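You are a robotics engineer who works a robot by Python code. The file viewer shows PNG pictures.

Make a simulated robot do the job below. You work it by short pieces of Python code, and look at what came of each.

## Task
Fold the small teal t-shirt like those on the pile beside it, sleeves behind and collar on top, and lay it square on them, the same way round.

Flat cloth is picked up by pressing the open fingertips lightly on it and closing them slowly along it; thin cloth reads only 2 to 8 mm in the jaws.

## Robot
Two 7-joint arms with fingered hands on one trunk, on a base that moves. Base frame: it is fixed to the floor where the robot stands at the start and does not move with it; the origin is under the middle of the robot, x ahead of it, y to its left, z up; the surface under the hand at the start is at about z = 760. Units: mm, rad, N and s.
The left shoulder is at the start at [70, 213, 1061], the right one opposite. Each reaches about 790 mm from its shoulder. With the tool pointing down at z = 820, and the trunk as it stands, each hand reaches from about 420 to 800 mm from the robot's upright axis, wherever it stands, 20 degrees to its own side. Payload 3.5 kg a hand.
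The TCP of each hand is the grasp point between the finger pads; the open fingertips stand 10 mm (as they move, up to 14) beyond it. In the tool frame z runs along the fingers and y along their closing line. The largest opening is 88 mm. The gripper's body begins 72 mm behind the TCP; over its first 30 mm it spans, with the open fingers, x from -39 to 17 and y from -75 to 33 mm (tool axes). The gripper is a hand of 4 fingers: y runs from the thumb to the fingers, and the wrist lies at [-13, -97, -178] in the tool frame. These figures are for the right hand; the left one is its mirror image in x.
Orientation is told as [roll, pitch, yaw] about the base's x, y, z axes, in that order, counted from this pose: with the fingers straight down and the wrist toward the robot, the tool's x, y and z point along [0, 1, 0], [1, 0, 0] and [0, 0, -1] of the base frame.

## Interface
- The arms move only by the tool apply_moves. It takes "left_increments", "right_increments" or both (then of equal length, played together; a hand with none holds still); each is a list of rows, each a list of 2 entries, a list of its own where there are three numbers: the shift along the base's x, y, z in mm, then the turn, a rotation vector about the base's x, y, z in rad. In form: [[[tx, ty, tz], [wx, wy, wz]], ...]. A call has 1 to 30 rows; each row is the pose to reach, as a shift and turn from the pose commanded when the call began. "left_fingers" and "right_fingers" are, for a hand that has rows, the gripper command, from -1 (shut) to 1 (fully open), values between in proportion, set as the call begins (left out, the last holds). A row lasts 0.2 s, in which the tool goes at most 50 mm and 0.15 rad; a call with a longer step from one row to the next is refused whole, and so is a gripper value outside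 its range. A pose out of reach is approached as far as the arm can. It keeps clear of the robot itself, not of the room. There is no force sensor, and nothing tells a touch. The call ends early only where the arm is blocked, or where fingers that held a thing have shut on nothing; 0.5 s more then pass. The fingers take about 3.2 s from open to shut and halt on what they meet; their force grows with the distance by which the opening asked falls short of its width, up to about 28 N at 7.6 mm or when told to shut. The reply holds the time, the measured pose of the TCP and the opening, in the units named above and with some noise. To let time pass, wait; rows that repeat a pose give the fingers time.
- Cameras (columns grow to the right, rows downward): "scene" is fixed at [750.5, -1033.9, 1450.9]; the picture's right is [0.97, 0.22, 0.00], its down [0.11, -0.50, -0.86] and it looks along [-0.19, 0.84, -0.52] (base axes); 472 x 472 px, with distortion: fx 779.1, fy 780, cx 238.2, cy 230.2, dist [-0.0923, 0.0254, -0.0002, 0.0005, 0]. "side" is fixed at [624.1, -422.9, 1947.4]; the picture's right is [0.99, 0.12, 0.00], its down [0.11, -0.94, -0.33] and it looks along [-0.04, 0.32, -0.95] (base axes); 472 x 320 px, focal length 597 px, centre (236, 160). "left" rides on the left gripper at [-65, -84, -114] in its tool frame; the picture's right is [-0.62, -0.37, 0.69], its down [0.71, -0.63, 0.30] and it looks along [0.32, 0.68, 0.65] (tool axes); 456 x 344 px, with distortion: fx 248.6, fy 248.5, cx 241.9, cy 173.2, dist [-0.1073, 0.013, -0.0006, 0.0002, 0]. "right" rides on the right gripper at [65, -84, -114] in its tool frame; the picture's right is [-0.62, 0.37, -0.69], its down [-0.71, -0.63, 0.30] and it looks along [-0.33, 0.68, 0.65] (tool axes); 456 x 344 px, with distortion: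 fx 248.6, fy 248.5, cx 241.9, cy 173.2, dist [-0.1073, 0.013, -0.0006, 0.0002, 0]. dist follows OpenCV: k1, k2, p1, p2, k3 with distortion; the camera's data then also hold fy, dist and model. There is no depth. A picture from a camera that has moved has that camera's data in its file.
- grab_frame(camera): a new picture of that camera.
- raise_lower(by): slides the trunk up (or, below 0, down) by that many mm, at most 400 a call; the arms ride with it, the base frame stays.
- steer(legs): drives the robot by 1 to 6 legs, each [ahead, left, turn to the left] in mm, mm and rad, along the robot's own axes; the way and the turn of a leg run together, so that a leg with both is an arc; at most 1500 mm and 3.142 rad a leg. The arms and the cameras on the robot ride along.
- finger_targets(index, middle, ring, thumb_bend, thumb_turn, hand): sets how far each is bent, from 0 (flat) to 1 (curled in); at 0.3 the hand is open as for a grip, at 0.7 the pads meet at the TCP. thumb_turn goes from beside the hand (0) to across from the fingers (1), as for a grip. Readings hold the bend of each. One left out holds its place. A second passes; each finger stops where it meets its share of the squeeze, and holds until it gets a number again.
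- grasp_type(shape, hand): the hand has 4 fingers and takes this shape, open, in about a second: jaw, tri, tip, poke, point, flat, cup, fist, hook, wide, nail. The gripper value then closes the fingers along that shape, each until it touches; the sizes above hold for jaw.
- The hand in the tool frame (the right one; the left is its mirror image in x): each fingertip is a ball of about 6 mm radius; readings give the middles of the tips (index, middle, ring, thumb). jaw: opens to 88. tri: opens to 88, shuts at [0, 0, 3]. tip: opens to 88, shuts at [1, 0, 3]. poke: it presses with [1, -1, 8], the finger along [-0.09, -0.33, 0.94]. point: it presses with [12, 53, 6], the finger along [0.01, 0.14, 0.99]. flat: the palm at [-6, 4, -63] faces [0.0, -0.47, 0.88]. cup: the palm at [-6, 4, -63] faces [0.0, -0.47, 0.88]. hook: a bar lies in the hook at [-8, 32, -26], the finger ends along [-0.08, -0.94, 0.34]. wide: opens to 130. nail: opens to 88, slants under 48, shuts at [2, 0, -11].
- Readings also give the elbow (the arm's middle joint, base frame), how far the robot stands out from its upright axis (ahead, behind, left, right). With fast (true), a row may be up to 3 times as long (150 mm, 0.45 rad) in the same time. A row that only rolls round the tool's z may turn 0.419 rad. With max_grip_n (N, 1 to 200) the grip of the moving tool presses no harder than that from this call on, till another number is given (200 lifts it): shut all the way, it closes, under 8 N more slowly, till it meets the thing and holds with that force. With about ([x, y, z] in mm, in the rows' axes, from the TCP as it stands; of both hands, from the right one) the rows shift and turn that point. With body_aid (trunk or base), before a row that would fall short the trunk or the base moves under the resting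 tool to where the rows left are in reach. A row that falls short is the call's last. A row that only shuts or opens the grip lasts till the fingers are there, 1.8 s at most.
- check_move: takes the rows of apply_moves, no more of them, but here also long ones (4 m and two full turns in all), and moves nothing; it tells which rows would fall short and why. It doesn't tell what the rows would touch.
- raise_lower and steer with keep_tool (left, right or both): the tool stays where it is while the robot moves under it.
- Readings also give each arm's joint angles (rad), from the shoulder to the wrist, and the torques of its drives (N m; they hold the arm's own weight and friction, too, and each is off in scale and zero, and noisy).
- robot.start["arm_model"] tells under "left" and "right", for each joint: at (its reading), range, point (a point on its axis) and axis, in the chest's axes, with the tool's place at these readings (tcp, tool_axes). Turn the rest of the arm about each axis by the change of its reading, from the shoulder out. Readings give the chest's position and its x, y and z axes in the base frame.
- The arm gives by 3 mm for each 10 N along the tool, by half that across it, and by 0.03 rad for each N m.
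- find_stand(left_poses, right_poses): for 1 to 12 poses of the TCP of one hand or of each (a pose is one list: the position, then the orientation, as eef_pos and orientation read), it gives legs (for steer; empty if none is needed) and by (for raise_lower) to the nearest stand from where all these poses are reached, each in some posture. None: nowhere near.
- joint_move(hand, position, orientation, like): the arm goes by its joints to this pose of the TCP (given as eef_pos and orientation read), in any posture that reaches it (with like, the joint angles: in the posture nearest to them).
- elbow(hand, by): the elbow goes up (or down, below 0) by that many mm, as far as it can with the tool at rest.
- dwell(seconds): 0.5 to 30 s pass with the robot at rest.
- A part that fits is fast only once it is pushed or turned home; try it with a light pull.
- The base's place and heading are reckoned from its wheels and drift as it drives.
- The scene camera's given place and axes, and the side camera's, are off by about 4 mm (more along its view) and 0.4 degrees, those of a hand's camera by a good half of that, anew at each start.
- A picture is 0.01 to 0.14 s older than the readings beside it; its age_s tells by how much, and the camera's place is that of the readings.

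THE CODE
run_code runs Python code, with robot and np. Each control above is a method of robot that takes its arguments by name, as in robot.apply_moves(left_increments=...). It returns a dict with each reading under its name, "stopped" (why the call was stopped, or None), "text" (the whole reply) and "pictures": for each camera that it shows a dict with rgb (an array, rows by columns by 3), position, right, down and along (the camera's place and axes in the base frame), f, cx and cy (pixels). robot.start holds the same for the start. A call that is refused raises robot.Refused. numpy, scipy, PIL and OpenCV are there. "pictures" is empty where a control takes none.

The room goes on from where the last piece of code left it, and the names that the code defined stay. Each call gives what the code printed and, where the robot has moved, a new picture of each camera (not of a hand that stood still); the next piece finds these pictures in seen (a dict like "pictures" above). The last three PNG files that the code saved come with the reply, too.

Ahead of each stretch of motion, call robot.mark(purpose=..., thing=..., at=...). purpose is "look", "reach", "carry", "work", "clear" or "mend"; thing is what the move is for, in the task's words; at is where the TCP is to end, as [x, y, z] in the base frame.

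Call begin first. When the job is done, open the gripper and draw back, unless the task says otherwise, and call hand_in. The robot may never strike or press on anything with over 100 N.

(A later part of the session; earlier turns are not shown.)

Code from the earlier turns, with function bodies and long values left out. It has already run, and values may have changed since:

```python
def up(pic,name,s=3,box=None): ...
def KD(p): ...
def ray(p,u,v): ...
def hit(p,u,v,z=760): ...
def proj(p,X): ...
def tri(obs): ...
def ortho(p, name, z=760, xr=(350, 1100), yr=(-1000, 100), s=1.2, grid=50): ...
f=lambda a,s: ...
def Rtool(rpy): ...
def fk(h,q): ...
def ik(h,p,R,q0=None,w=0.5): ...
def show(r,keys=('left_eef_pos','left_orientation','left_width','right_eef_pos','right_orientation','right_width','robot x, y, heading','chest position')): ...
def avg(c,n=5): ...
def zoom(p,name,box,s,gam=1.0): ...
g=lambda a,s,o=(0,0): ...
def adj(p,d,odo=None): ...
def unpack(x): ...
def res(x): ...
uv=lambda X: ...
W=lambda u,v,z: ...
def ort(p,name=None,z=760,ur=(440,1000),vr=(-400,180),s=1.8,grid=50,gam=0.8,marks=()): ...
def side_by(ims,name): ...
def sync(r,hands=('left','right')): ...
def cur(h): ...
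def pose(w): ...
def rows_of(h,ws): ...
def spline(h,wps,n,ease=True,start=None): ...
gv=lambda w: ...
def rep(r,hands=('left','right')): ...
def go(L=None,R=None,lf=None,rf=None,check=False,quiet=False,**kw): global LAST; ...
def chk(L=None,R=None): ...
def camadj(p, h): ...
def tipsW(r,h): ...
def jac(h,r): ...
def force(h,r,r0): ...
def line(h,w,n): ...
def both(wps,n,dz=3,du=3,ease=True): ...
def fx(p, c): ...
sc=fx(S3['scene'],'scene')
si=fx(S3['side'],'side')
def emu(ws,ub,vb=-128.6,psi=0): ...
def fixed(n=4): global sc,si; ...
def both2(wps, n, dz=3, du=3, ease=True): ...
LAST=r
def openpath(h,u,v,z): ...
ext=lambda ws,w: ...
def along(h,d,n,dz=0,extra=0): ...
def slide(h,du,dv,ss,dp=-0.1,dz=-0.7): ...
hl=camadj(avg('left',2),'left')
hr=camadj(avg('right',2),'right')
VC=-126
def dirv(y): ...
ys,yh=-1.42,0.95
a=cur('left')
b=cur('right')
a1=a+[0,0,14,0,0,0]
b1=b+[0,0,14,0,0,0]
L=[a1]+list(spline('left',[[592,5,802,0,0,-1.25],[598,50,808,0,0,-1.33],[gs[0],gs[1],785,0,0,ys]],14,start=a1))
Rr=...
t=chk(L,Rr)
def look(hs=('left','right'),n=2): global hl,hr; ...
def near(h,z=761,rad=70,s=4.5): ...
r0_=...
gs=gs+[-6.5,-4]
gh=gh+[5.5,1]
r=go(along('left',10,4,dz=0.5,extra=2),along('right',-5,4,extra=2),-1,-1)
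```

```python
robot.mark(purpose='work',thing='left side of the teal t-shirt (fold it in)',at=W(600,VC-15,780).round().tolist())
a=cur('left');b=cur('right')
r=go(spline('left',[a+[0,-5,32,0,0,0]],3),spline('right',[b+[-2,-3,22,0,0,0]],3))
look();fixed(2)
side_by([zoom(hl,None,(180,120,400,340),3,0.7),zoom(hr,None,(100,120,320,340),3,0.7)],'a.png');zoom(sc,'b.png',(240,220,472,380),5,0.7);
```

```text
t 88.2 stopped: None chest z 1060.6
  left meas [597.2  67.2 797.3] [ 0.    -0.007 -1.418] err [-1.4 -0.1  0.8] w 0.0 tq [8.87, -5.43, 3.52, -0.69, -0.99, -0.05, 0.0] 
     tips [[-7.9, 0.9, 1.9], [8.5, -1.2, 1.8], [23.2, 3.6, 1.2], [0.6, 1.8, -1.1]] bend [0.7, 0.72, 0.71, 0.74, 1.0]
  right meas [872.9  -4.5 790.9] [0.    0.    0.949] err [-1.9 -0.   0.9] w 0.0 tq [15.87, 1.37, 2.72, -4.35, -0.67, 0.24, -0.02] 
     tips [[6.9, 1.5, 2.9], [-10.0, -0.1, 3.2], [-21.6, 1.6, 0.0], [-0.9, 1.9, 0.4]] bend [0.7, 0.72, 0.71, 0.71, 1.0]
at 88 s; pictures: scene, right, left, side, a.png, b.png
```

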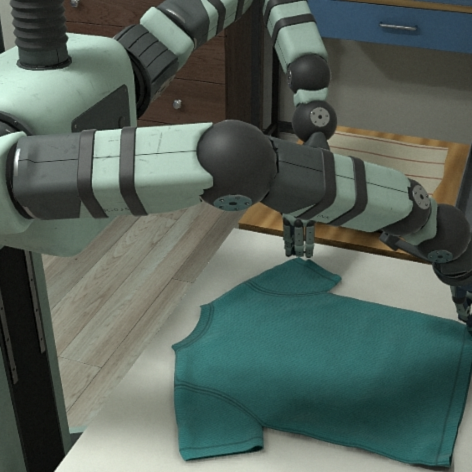

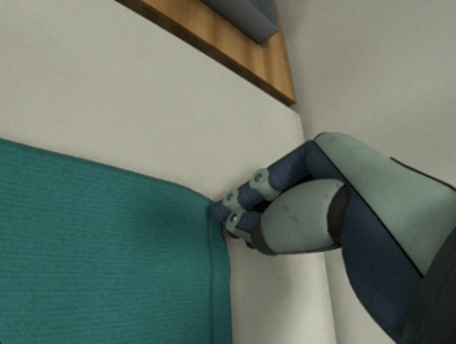

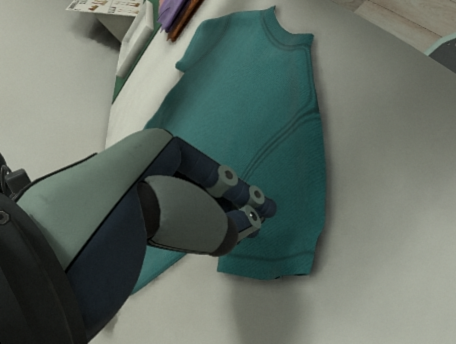

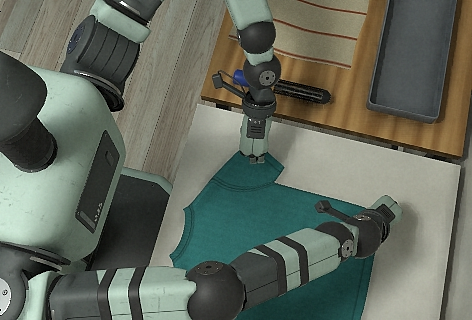

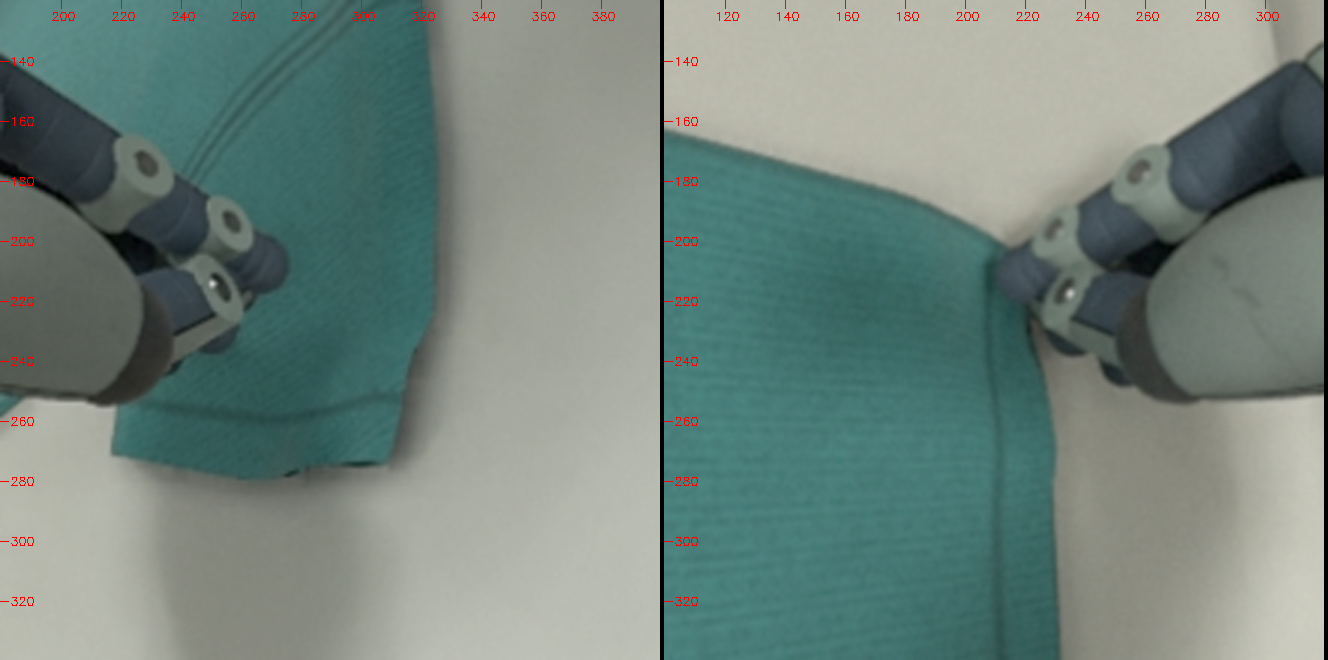

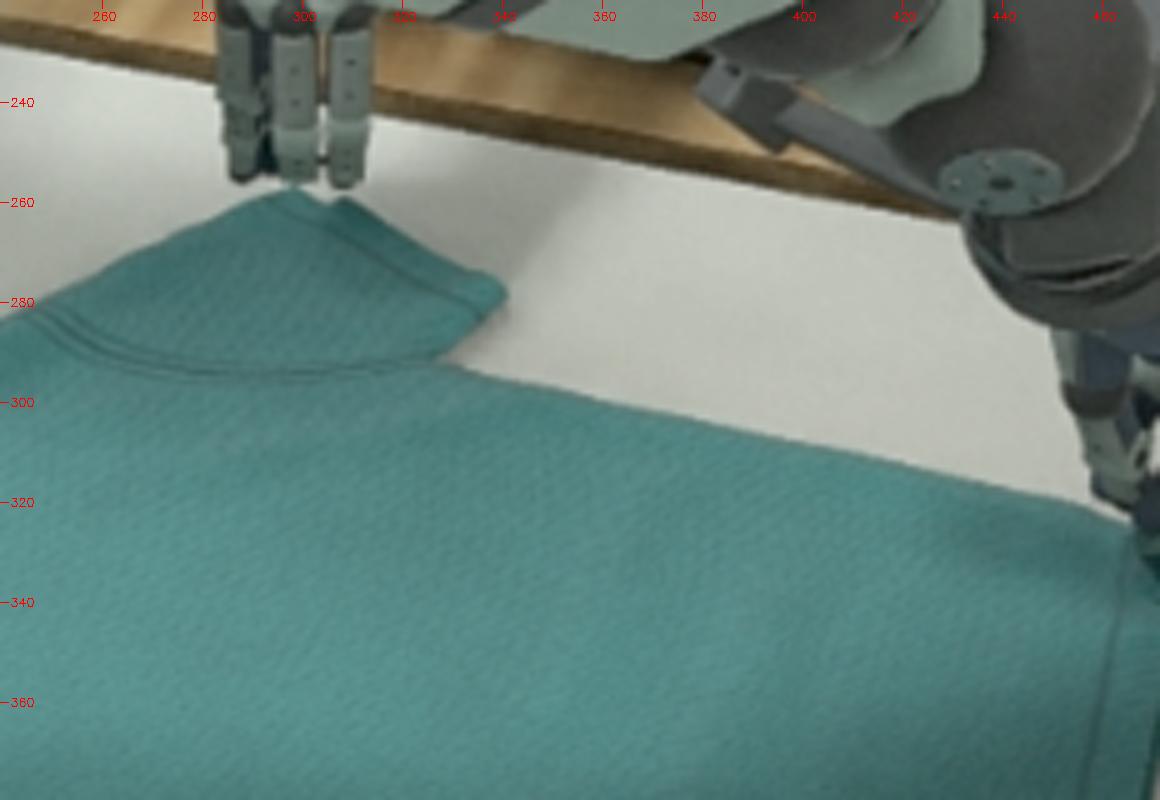

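```python
side_by([near('left',z=765),near('right')],'a.png')
side_by([ort(si,z=762,ur=(460,960),vr=(-300,160),s=1.45),ort(sc,z=762,ur=(460,960),vr=(-400,60),s=1.45)],'b.png')
```

```text
at 88 s; pictures: a.png, b.png
```

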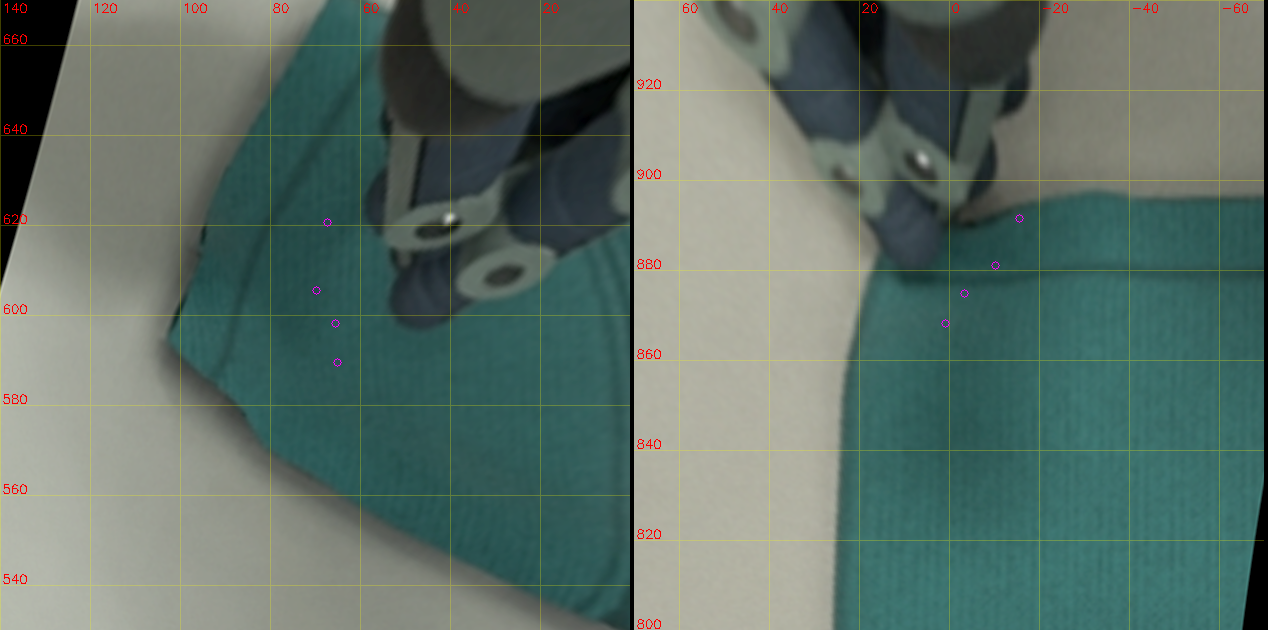

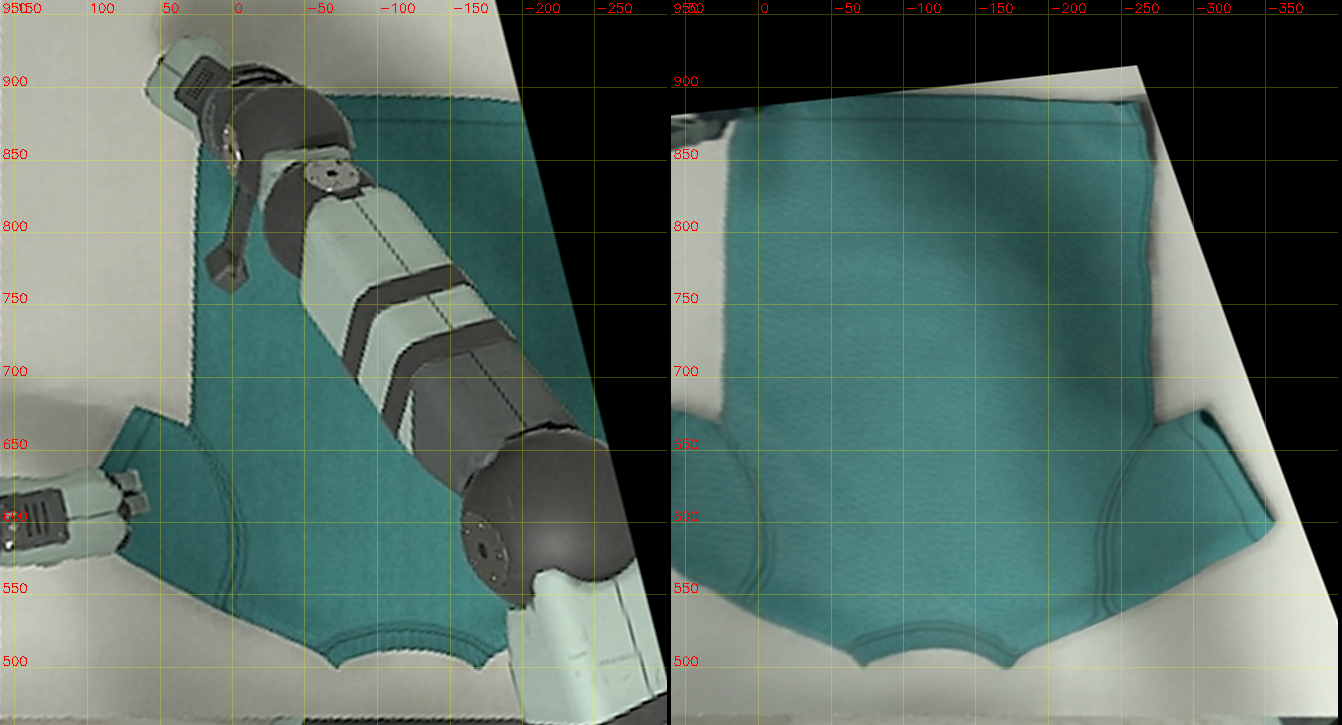

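```python
robot.mark(purpose='mend',thing='left sleeve of the teal t-shirt (grip anew)',at=W(608,58,765).round().tolist())
ys=-1.5
L=spline('left',[[603,62,795,0,-0.01,-1.45],[608,57,782,0,-0.025,ys]],10)
Rr=spline('right',[[850,18,797,0,0.1,1.2]],10)
r0_=go(L,Rr,gv(50),gv(60),quiet=True)
r=go(spline('left',[[608,57,765,0,-0.025,ys]],4),None)
print(force('left',r,r0_).round(1),tipsW(r,'left').round(1).tolist())
look();side_by([near('left',z=762),near('right')],'a.png')
```

```text
t 92.2 stopped: None chest z 1060.7
  left meas [606.1  56.9 769.4] [ 0.    -0.023 -1.498] err [-1.9 -0.1  4.4] w 50.4 tq [8.1, -4.79, 1.87, -0.7, -0.16, 0.37, -0.04] 
     tips [[-4.5, 30.9, 2.7], [8.2, 30.6, 3.1], [22.9, 30.5, 0.3], [-0.3, -32.6, 3.3]] bend [0.48, 0.47, 0.48, 0.47, 0.99]
[-0.  -0.6  5.8] [[603.9, 25.7, 767.4], [616.5, 26.9, 767.0], [631.1, 28.1, 769.8], [603.4, 89.3, 765.4]]
at 92 s; pictures: scene, right, left, side, a.png
```

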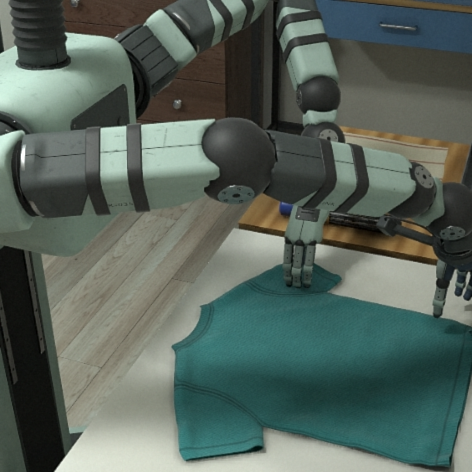

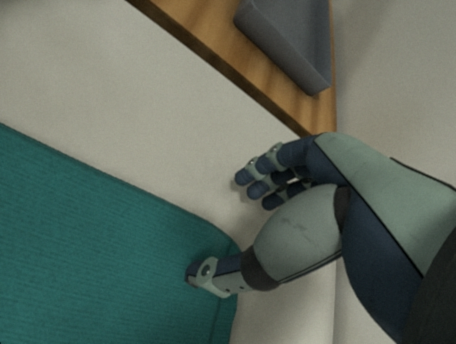

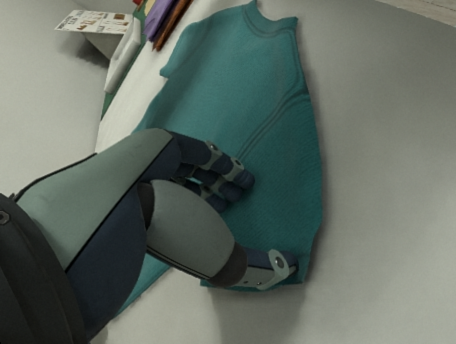

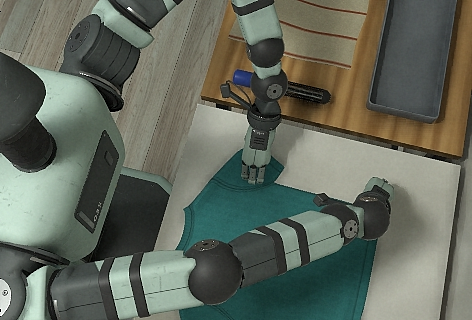

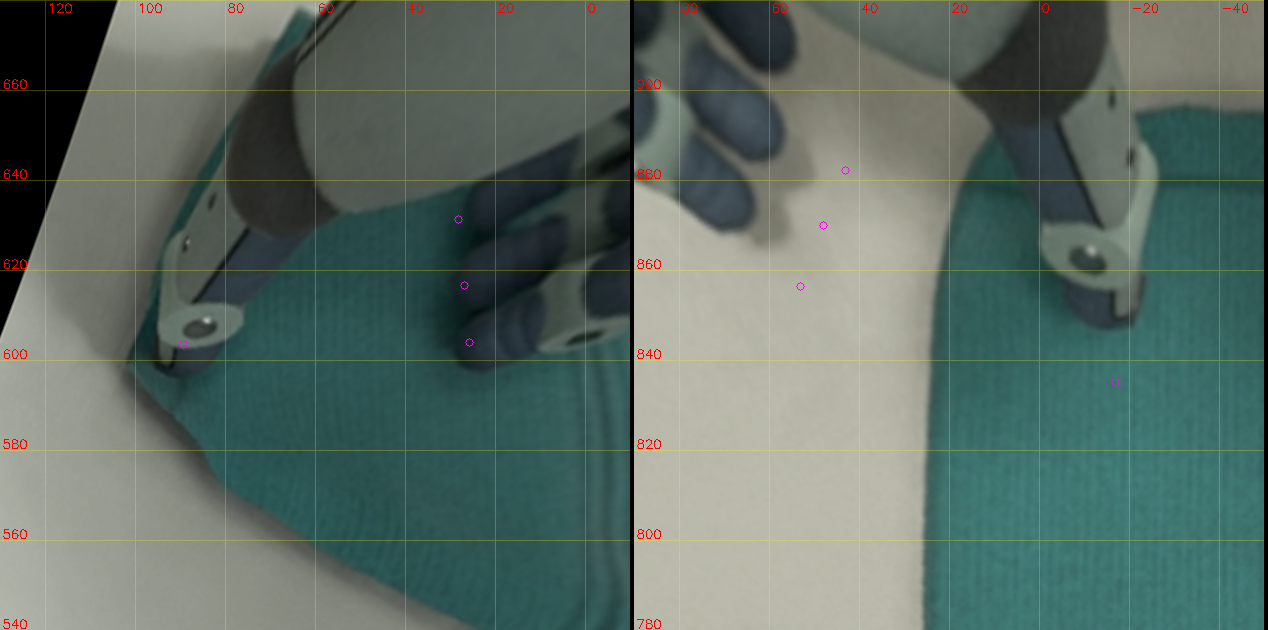

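```python
L=[w+np.array([0,0,-0.3,0,0.018,0]) for w in along('left',20,9,extra=2)]
r=go(L,None,-1)
look(('left',));fixed(2)
side_by([zoom(hl,None,(180,120,360,300),3.5,0.7),zoom(sc,None,(240,220,366,346),5,0.7)],'a.png')
```

```text
t 94.9 stopped: None chest z 1060.5
  left meas [607.9  36.4 769.4] [ 0.002 -0.012 -1.5  ] err [-1.5 -0.6  4.7] w 0.0 tq [7.93, -3.32, 1.91, -0.91, -0.14, 0.44, -0.09] 
     tips [[-4.8, -0.8, 3.2], [7.6, 1.2, 3.3], [23.1, -0.9, 0.6], [1.5, -12.1, 2.7]] bend [0.71, 0.71, 0.72, 0.67, 1.0]
at 95 s; pictures: scene, left, side, a.png
```

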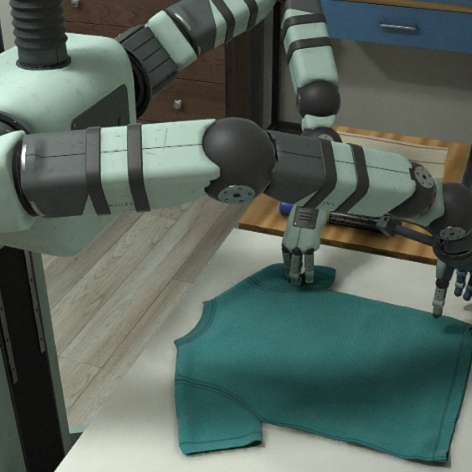

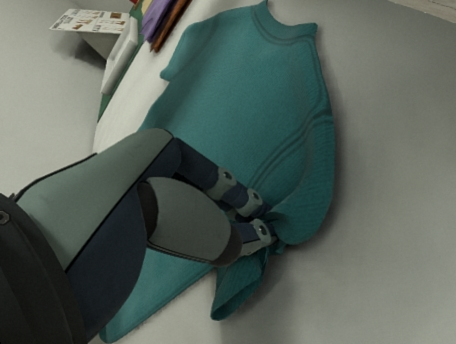

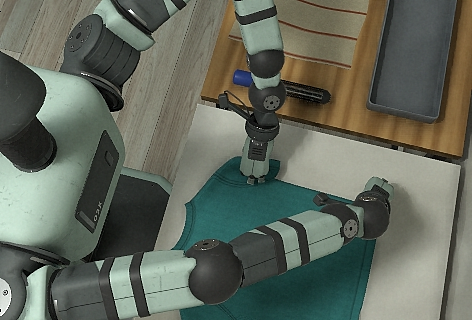

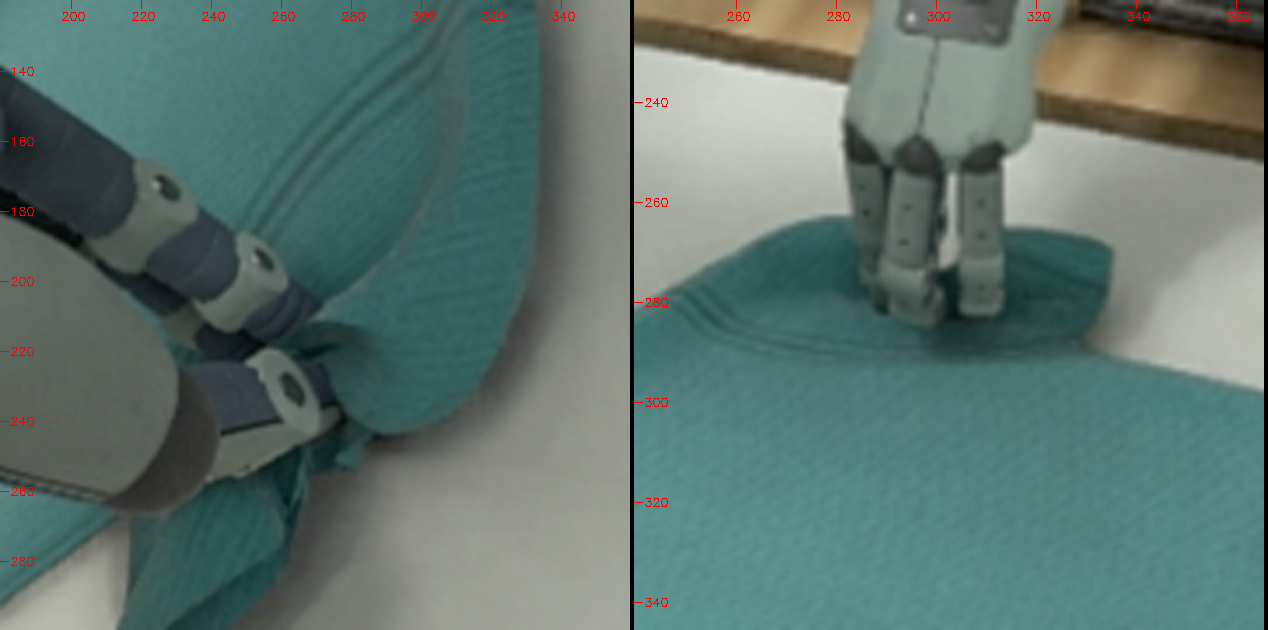

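```python
fixed(4);look(('right',))
side_by([ort(si,z=761,ur=(460,960),vr=(-300,160),s=1.45),ort(sc,z=761,ur=(460,960),vr=(-400,60),s=1.45)],'b.png')
ort(hr,'a.png',z=761,ur=(660,940),vr=(-100,120),s=3,grid=20);
```

```text
at 99 s; pictures: b.png, a.png
```

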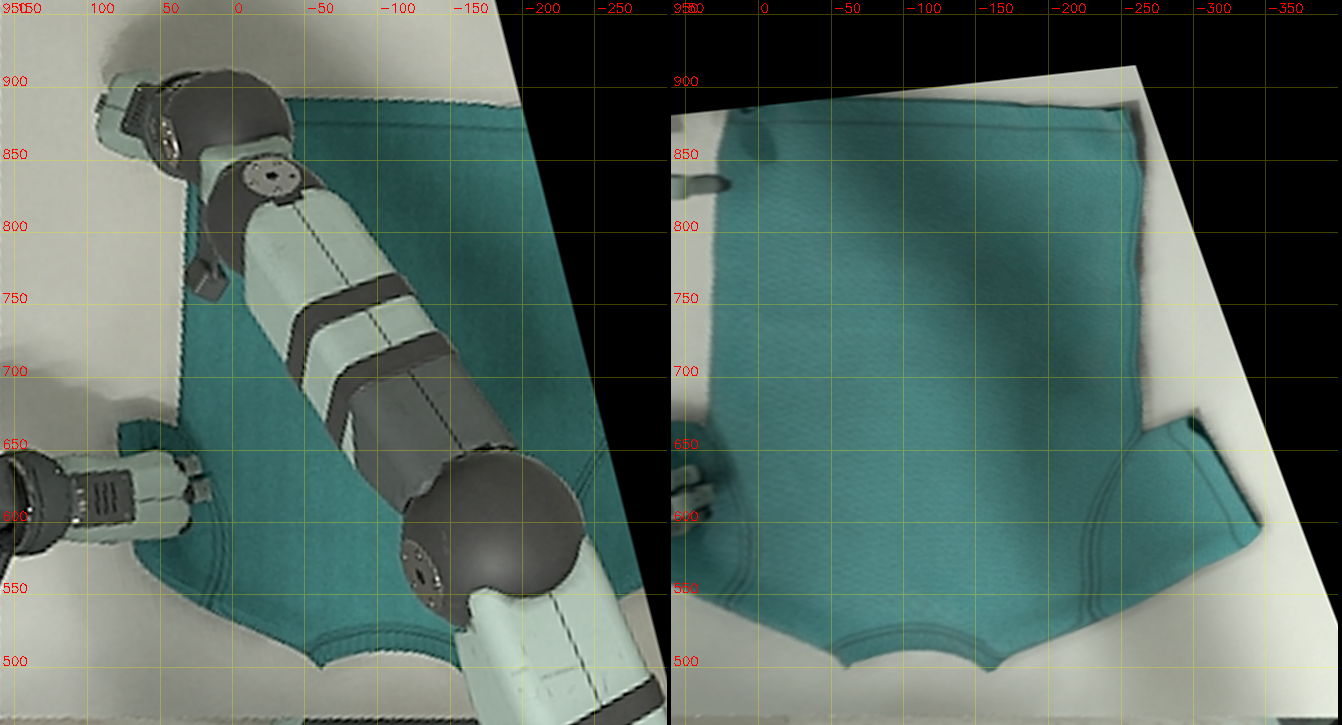

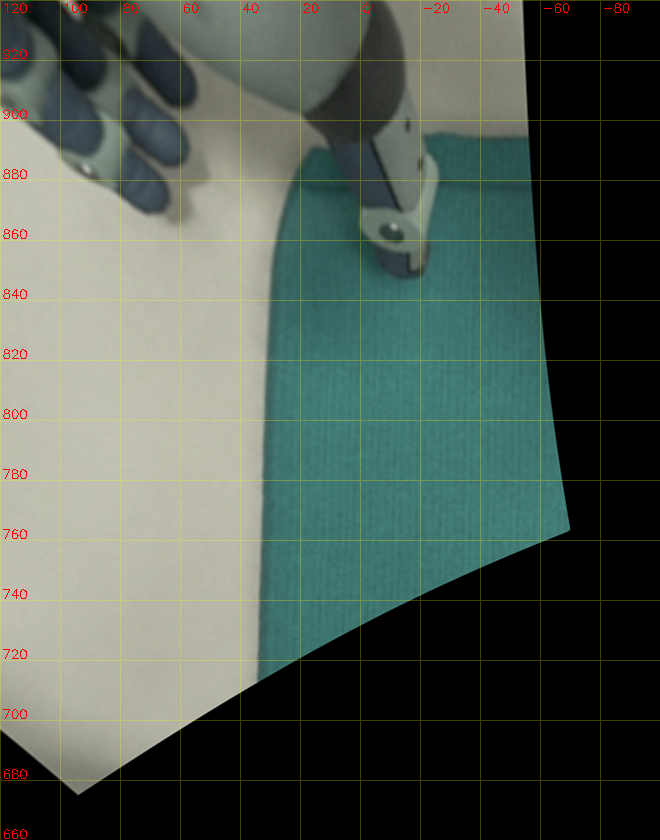

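```python
robot.mark(purpose='work',thing='left side of the teal t-shirt (fold it in)',at=W(608,-95,780).round().tolist())
L=spline('left',[[609.5,30,798,0,0,-1.5],[609.5,8,828,0,0,-1.52],[609,-32,845,0,0.05,-1.55]],8)
r=go(L,None)
look();fixed(3)
up(hr,'a.png',2.5);zoom(sc,'b.png',(170,200,472,400),4,0.7);zoom(si,'c.png',(170,130,410,320),5,0.7);
```

```text
t 100.8 stopped: None chest z 1060.2
  left meas [606.9 -31.9 846.4] [ 0.002  0.045 -1.547] err [-2.1  0.1  1.4] w 0.0 tq [10.95, -1.4, 3.5, -2.01, -1.04, -0.02, -0.02] 
     tips [[-6.1, -1.5, 3.7], [8.6, 0.4, 4.2], [23.1, -0.9, 0.6], [0.6, -11.2, 3.0]] bend [0.71, 0.71, 0.72, 0.68, 1.0]
at 101 s; pictures: scene, left, side, a.png, b.png, c.png
```

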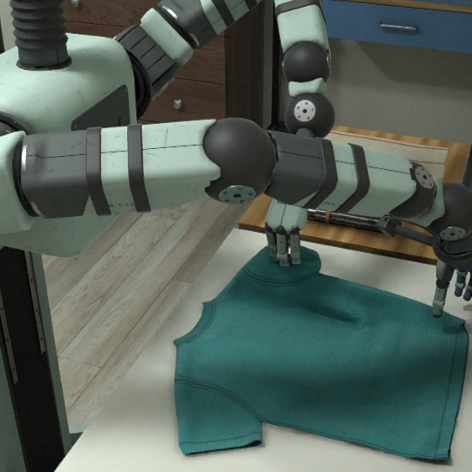

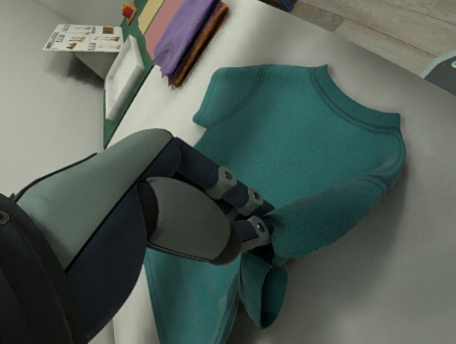

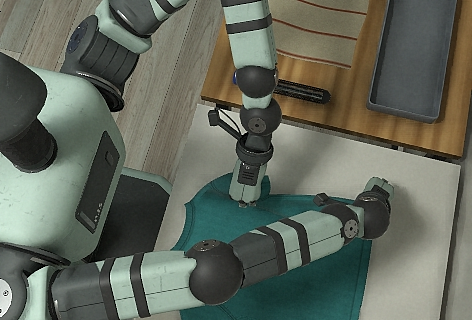

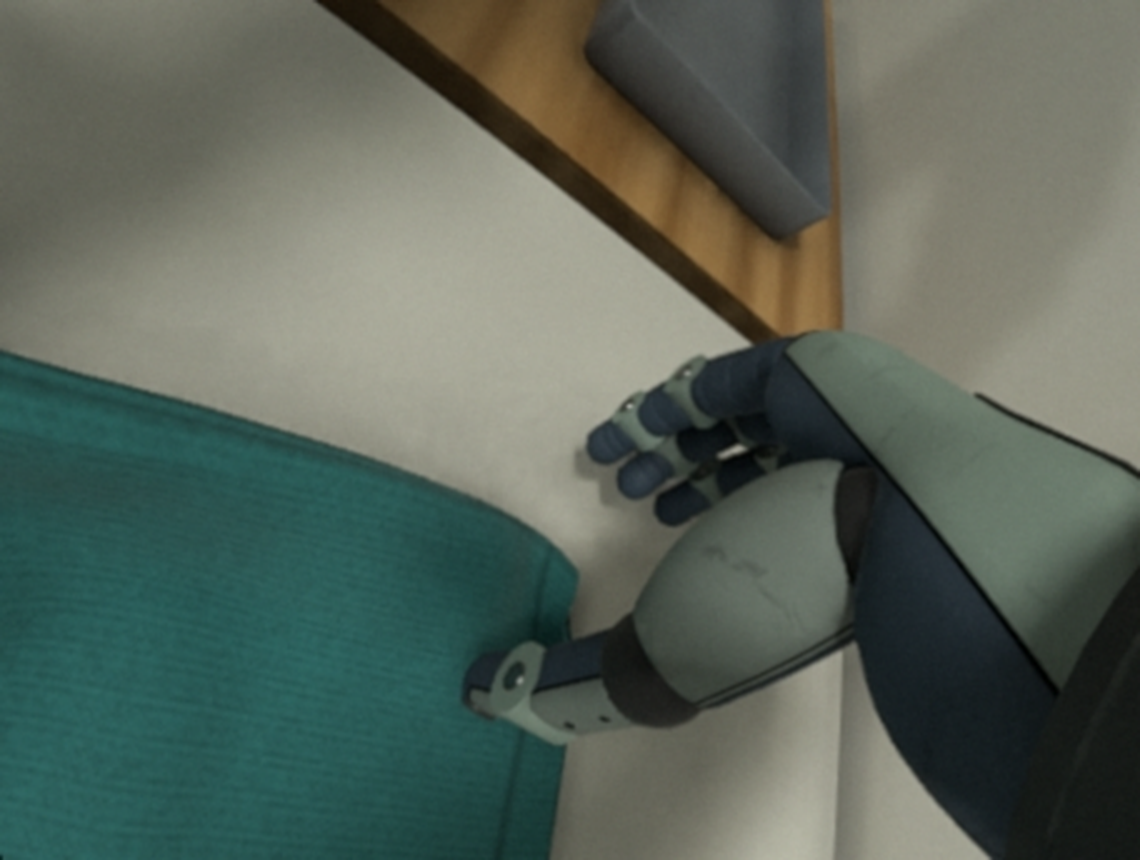

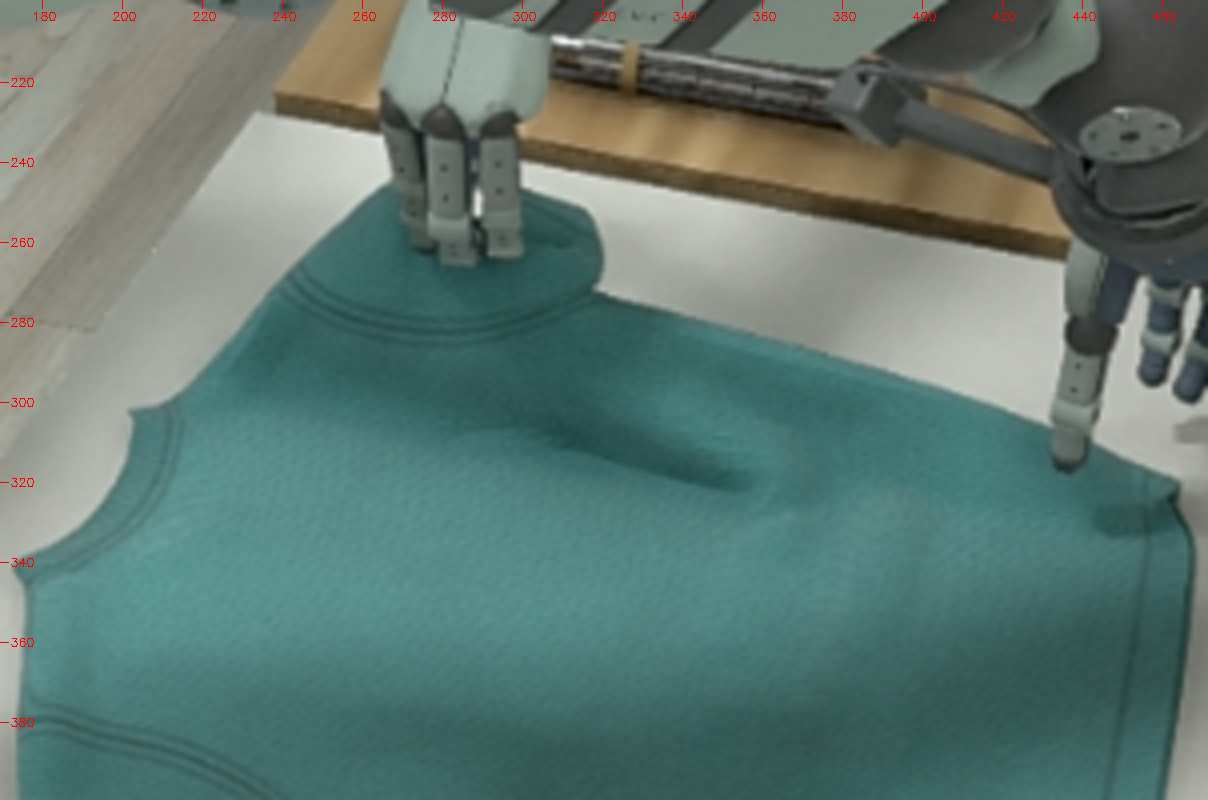

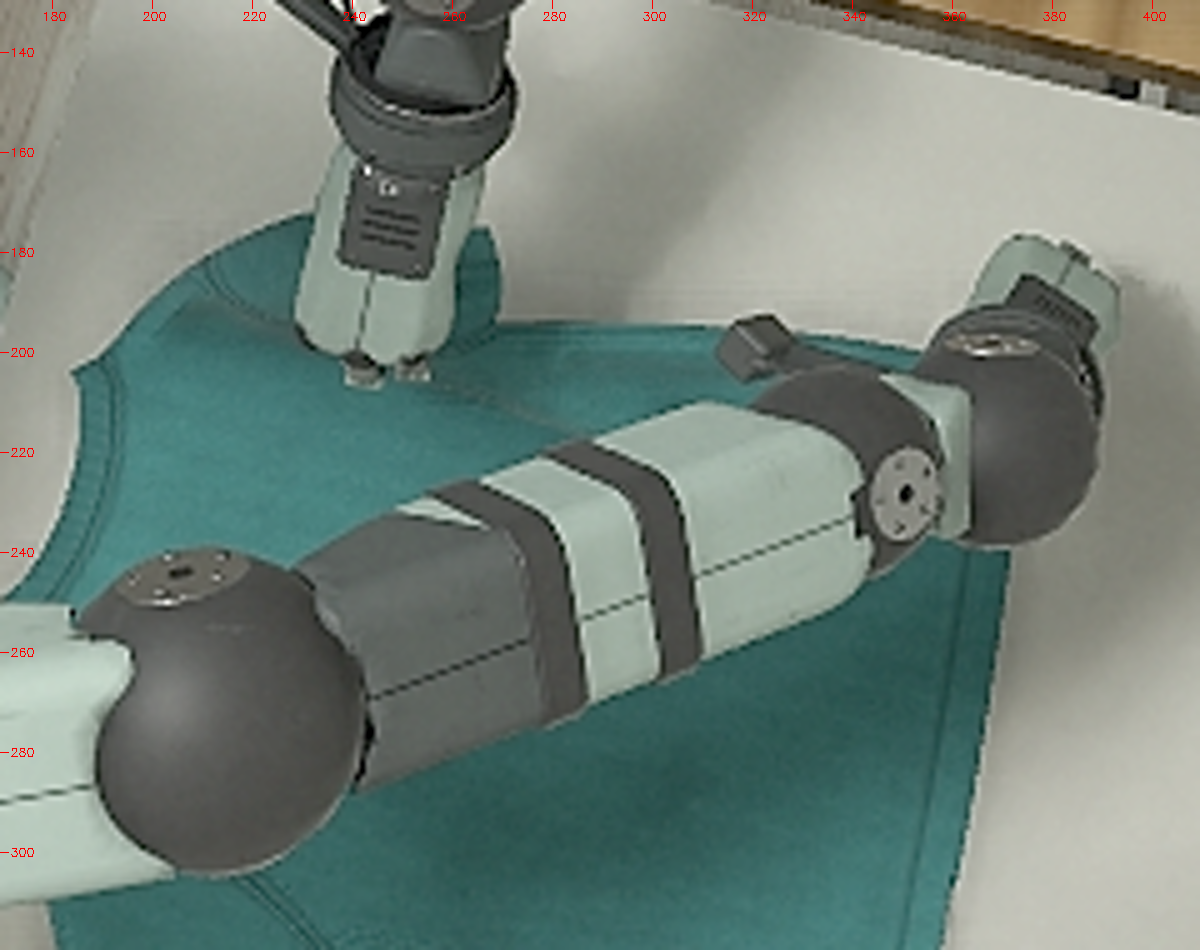

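```python
def curve3(pA,ptsA,pB,ptsB,zr=(750,880)):
    B=np.array(ptsB,float);Bd=np.vstack([np.linspace(B[i],B[i+1],40) for i in range(len(B)-1)]);o=[]
    for a in ptsA:
        zs=np.arange(*zr,0.5);X=np.array([hit(pA,*a,z) for z in zs]);q=proj(pB,X)
        d=np.linalg.norm(q[:,None]-Bd[None],axis=2).min(1);i=d.argmin();o.append(np.r_[uv(X[i]),d[i]])
    return np.array(o)
eR=[g(p,2.5) for p in ((0,351),(150,391),(300,437),(450,490),(540,531),(578,572))]
eS=[g(p,4,(170,200)) for p in ((600,292),(700,318),(800,348),(900,378),(1000,410),(1100,448),(1150,473),(1178,483))]
print(curve3(sc,eS,hr,eR).round(1))
eI=[g(p,5,(170,130)) for p in ((500,324),(600,324),(700,326),(800,333),(910,349))]
print(curve3(sc,eS,si,eI).round(1))
X_,e=tri([(sc,*g((1178,483),4,(170,200))),(hr,*g((578,572),2.5))]);print(uv(X_),e)
```

```text
[[ 639.7   90.2  750.  1514.9]
 [ 690.8   39.8  782.   100.3]
 [ 734.5    8.2  799.5    0.9]
 [ 770.5   17.6  788.5    0.5]
 [ 807.    25.1  778.     0.7]
 [ 844.2   30.3  766.5    0.3]
 [ 863.3   32.3  758.5    0.2]
 [ 873.7   26.9  760.5    0.2]]
[[664.8 -16.3 823.5   0.2]
 [699.4  -4.3 812.5   0.1]
 [734.6   7.5 800.    0.2]
 [770.5  17.6 788.5   0.1]
 [807.   25.8 777.5   0.2]
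 [844.   35.8 762.5   6.9]
 [863.1  44.  750.   15.5]
 [873.6  41.4 750.   20.4]]
[874.241  23.683 763.536] [array([ 0.4, -0.4]), array([-0.9,  0.3])]
at 101 s; pictures: none, as the robot has not moved
```

```python
robot.mark(purpose='reach',thing='left side edge of the teal t-shirt',at=W(825,-8,788).round().tolist())
Rr=spline('right',[[800,22,800,0,0.3,1.4],[780,19,784,0,0.35,1.45],[780,2,783,0,0.35,1.45],[785,-16,785,0,0.35,1.45]],11)
t=chk(None,list(Rr)+[[825,-12,788,0,0.35,1.45],[830,-40,820,0,0,1.45],[840,-85,785,0,-0.3,1.45]]);print(t)
if 'every row' in t:
    r=go(None,Rr,None,gv(44));print(tipsW(r,'right').round(1))
    look(('right',));fixed(3)
    up(hr,'a.png',2.5);zoom(sc,'b.png',(250,220,472,380),5,0.7)
```

```text
right hand would fall short: row 5, 6, 7, 8, 12 (row 5: joint 2 at its end (1 is at the shoulder); short by 9.0 mm and 0.052 rad; another posture of the arm reaches the last pose; with body_aid the robot looks for a place from which the rows are in reach)
at 101 s; pictures: scene, side
```

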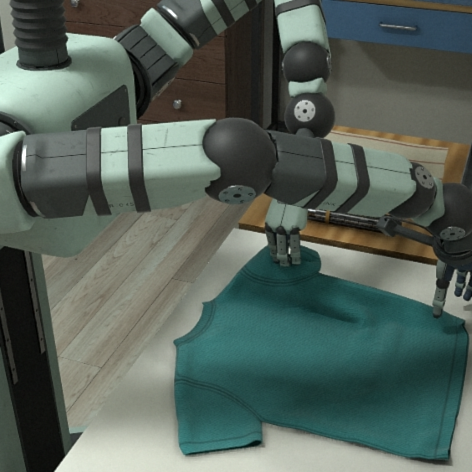

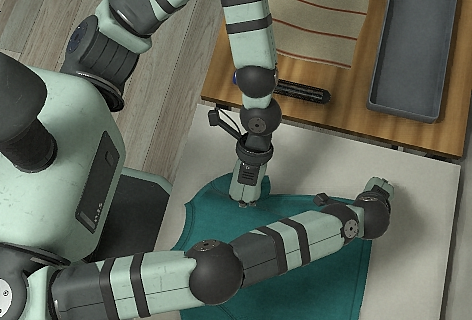

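```python
print(LAST.get('right_joint angles'),LAST.get('right_elbow'))
for pt,yw in((0.28,1.4),(0.25,1.3),(0.2,1.35),(0.3,1.2),(0.15,1.4)):
    dz=(0.35-pt)*28
    Rr=spline('right',[[800,20,799,0,pt*0.85,yw-0.03],[778,18,784-dz,0,pt,yw],[778,2,783-dz,0,pt,yw],[783,-16,785-dz,0,pt,yw]],11)
    print(pt,yw,chk(None,list(Rr)+[[820,-12,788-dz,0,pt,yw],[825,-40,820,0,0,1.45],[835,-85,785,0,-0.3,1.45]])[:200])
```

```text
[1.765, -0.335, 0.627, 0.712, 0.185, -0.668, -0.997] [572.0, -302.1, 1089.9]
0.28 1.4 every row is in reach
0.25 1.3 every row is in reach
0.2 1.35 every row is in reach
0.3 1.2 every row is in reach
0.15 1.4 every row is in reach
at 105 s; pictures: scene, side
```

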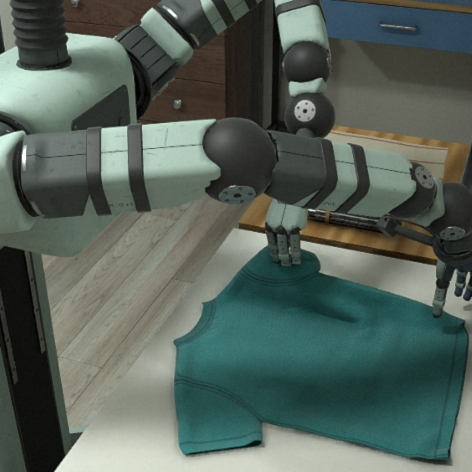

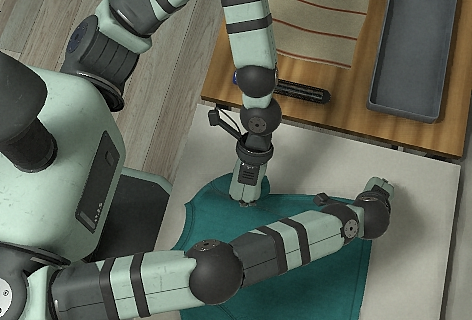

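```python
pt,yw=0.27,1.38
Rr=spline('right',[[800,20,798,0,0.23,1.35],[778,17,780,0,pt,yw],[778,2,779.5,0,pt,yw],[783,-16,782,0,pt,yw]],11)
t=chk(None,Rr);print(t)
if 'every row' in t:
    r=go(None,Rr,None,gv(44));print(tipsW(r,'right').round(1))
    look(('right',));fixed(3)
    up(hr,'a.png',2.5);zoom(sc,'b.png',(250,220,472,380),5,0.7)
```

```text
every row is in reach
t 111.2 stopped: None chest z 1059.9
  right meas [780.7 -16.1 782.6] [0.002 0.269 1.38 ] err [-2.3 -0.1  0.6] w 43.7 tq [14.33, 2.79, 2.25, -4.65, -0.49, -0.05, -0.05] 
     tips [[5.1, 27.2, 4.0], [-9.7, 27.8, 2.4], [-22.7, 29.6, 0.5], [-0.2, -27.6, 1.2]] bend [0.5, 0.5, 0.5, 0.5, 1.0]
[[780.5   9.6 771.5]
 [795.2   7.8 772.9]
 [808.4   7.5 774.2]
 [775.8 -42.6 788.8]]
at 111 s; pictures: scene, right, side, a.png, b.png
```

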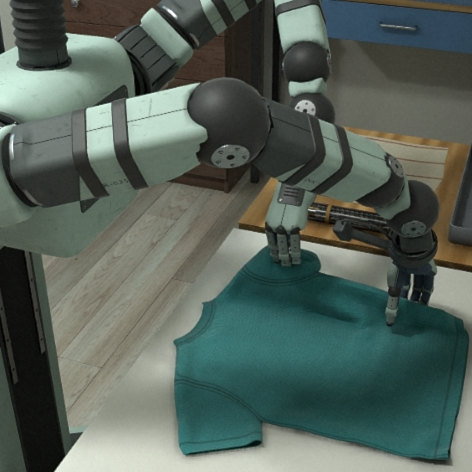

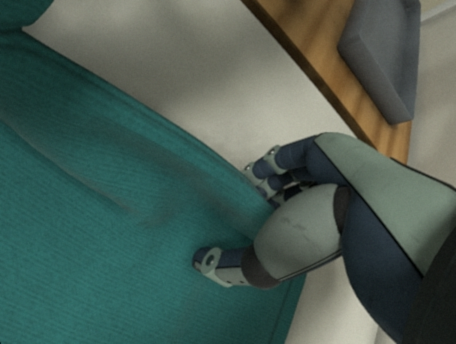

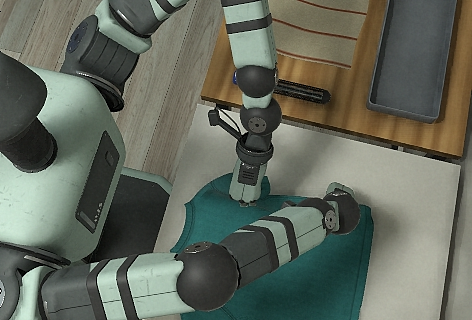

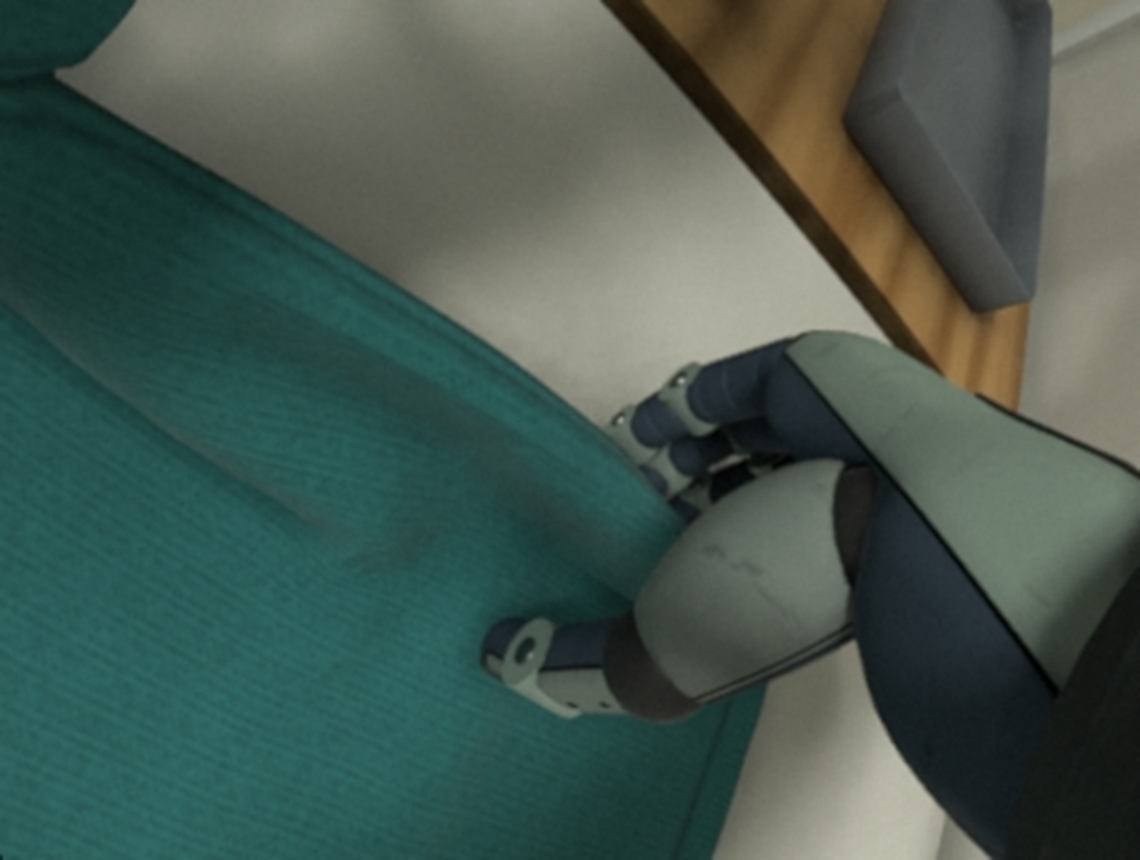

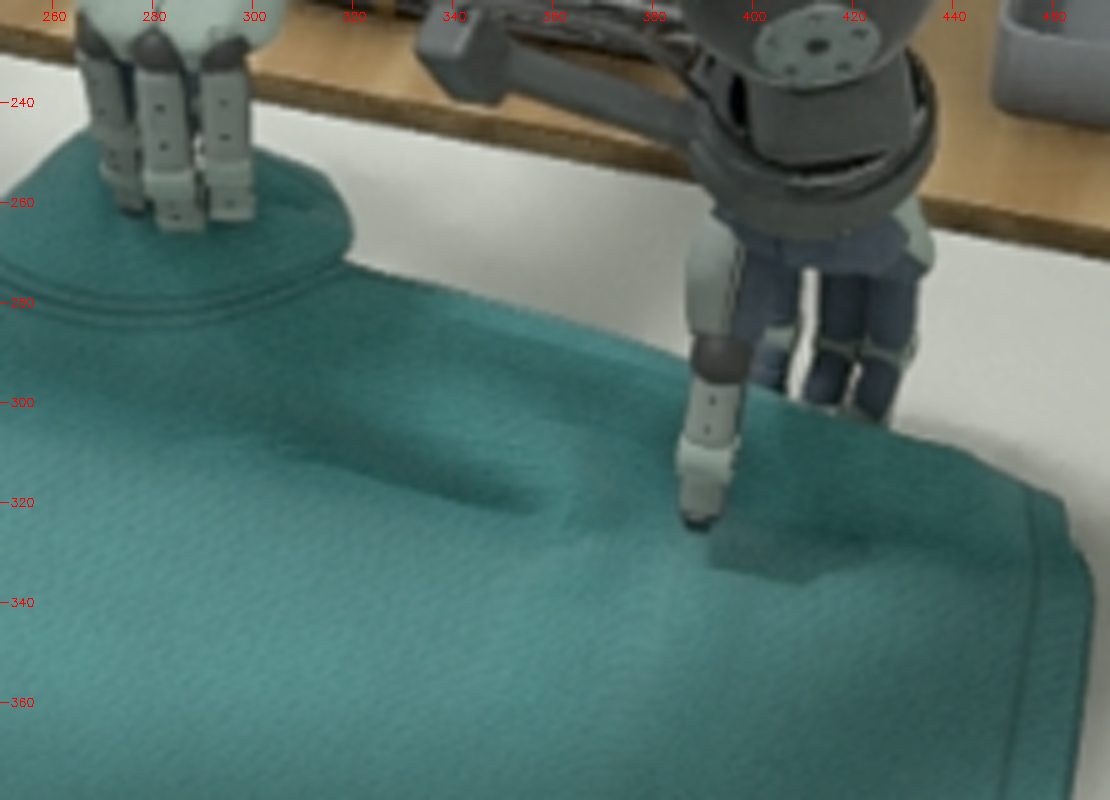

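```python
Rr=line('right',[818,-10,797,0,0.17,1.4],8)+[[818,-10,797,0,0.17,1.4]]*2
t=chk(None,Rr);print(t)
if 'every row' in t:
    r=go(None,Rr,None,-1);print(tipsW(r,'right').round(1))
    look(('right',));fixed(3)
    up(hr,'a.png',2.5);zoom(sc,'b.png',(250,220,472,380),5,0.7)
```

```text
every row is in reach
t 117.6 stopped: None chest z 1059.9
  right meas [816.1  -9.9 798. ] [0.003 0.166 1.399] err [-1.9  0.1  1. ] w 0.0 tq [15.54, 1.74, 2.42, -4.4, -0.49, 0.14, -0.02] 
     tips [[5.9, 1.8, 2.6], [-10.7, -0.1, 3.2], [-23.6, -0.8, 0.3], [-0.4, -7.4, 3.5]] bend [0.7, 0.71, 0.72, 0.7, 1.0]
[[810.5  -7.5 795.2]
 [826.5 -12.3 794.8]
 [839.2 -14.7 797.8]
 [815.1 -17.7 795.8]]
at 118 s; pictures: scene, right, side, a.png, b.png
```

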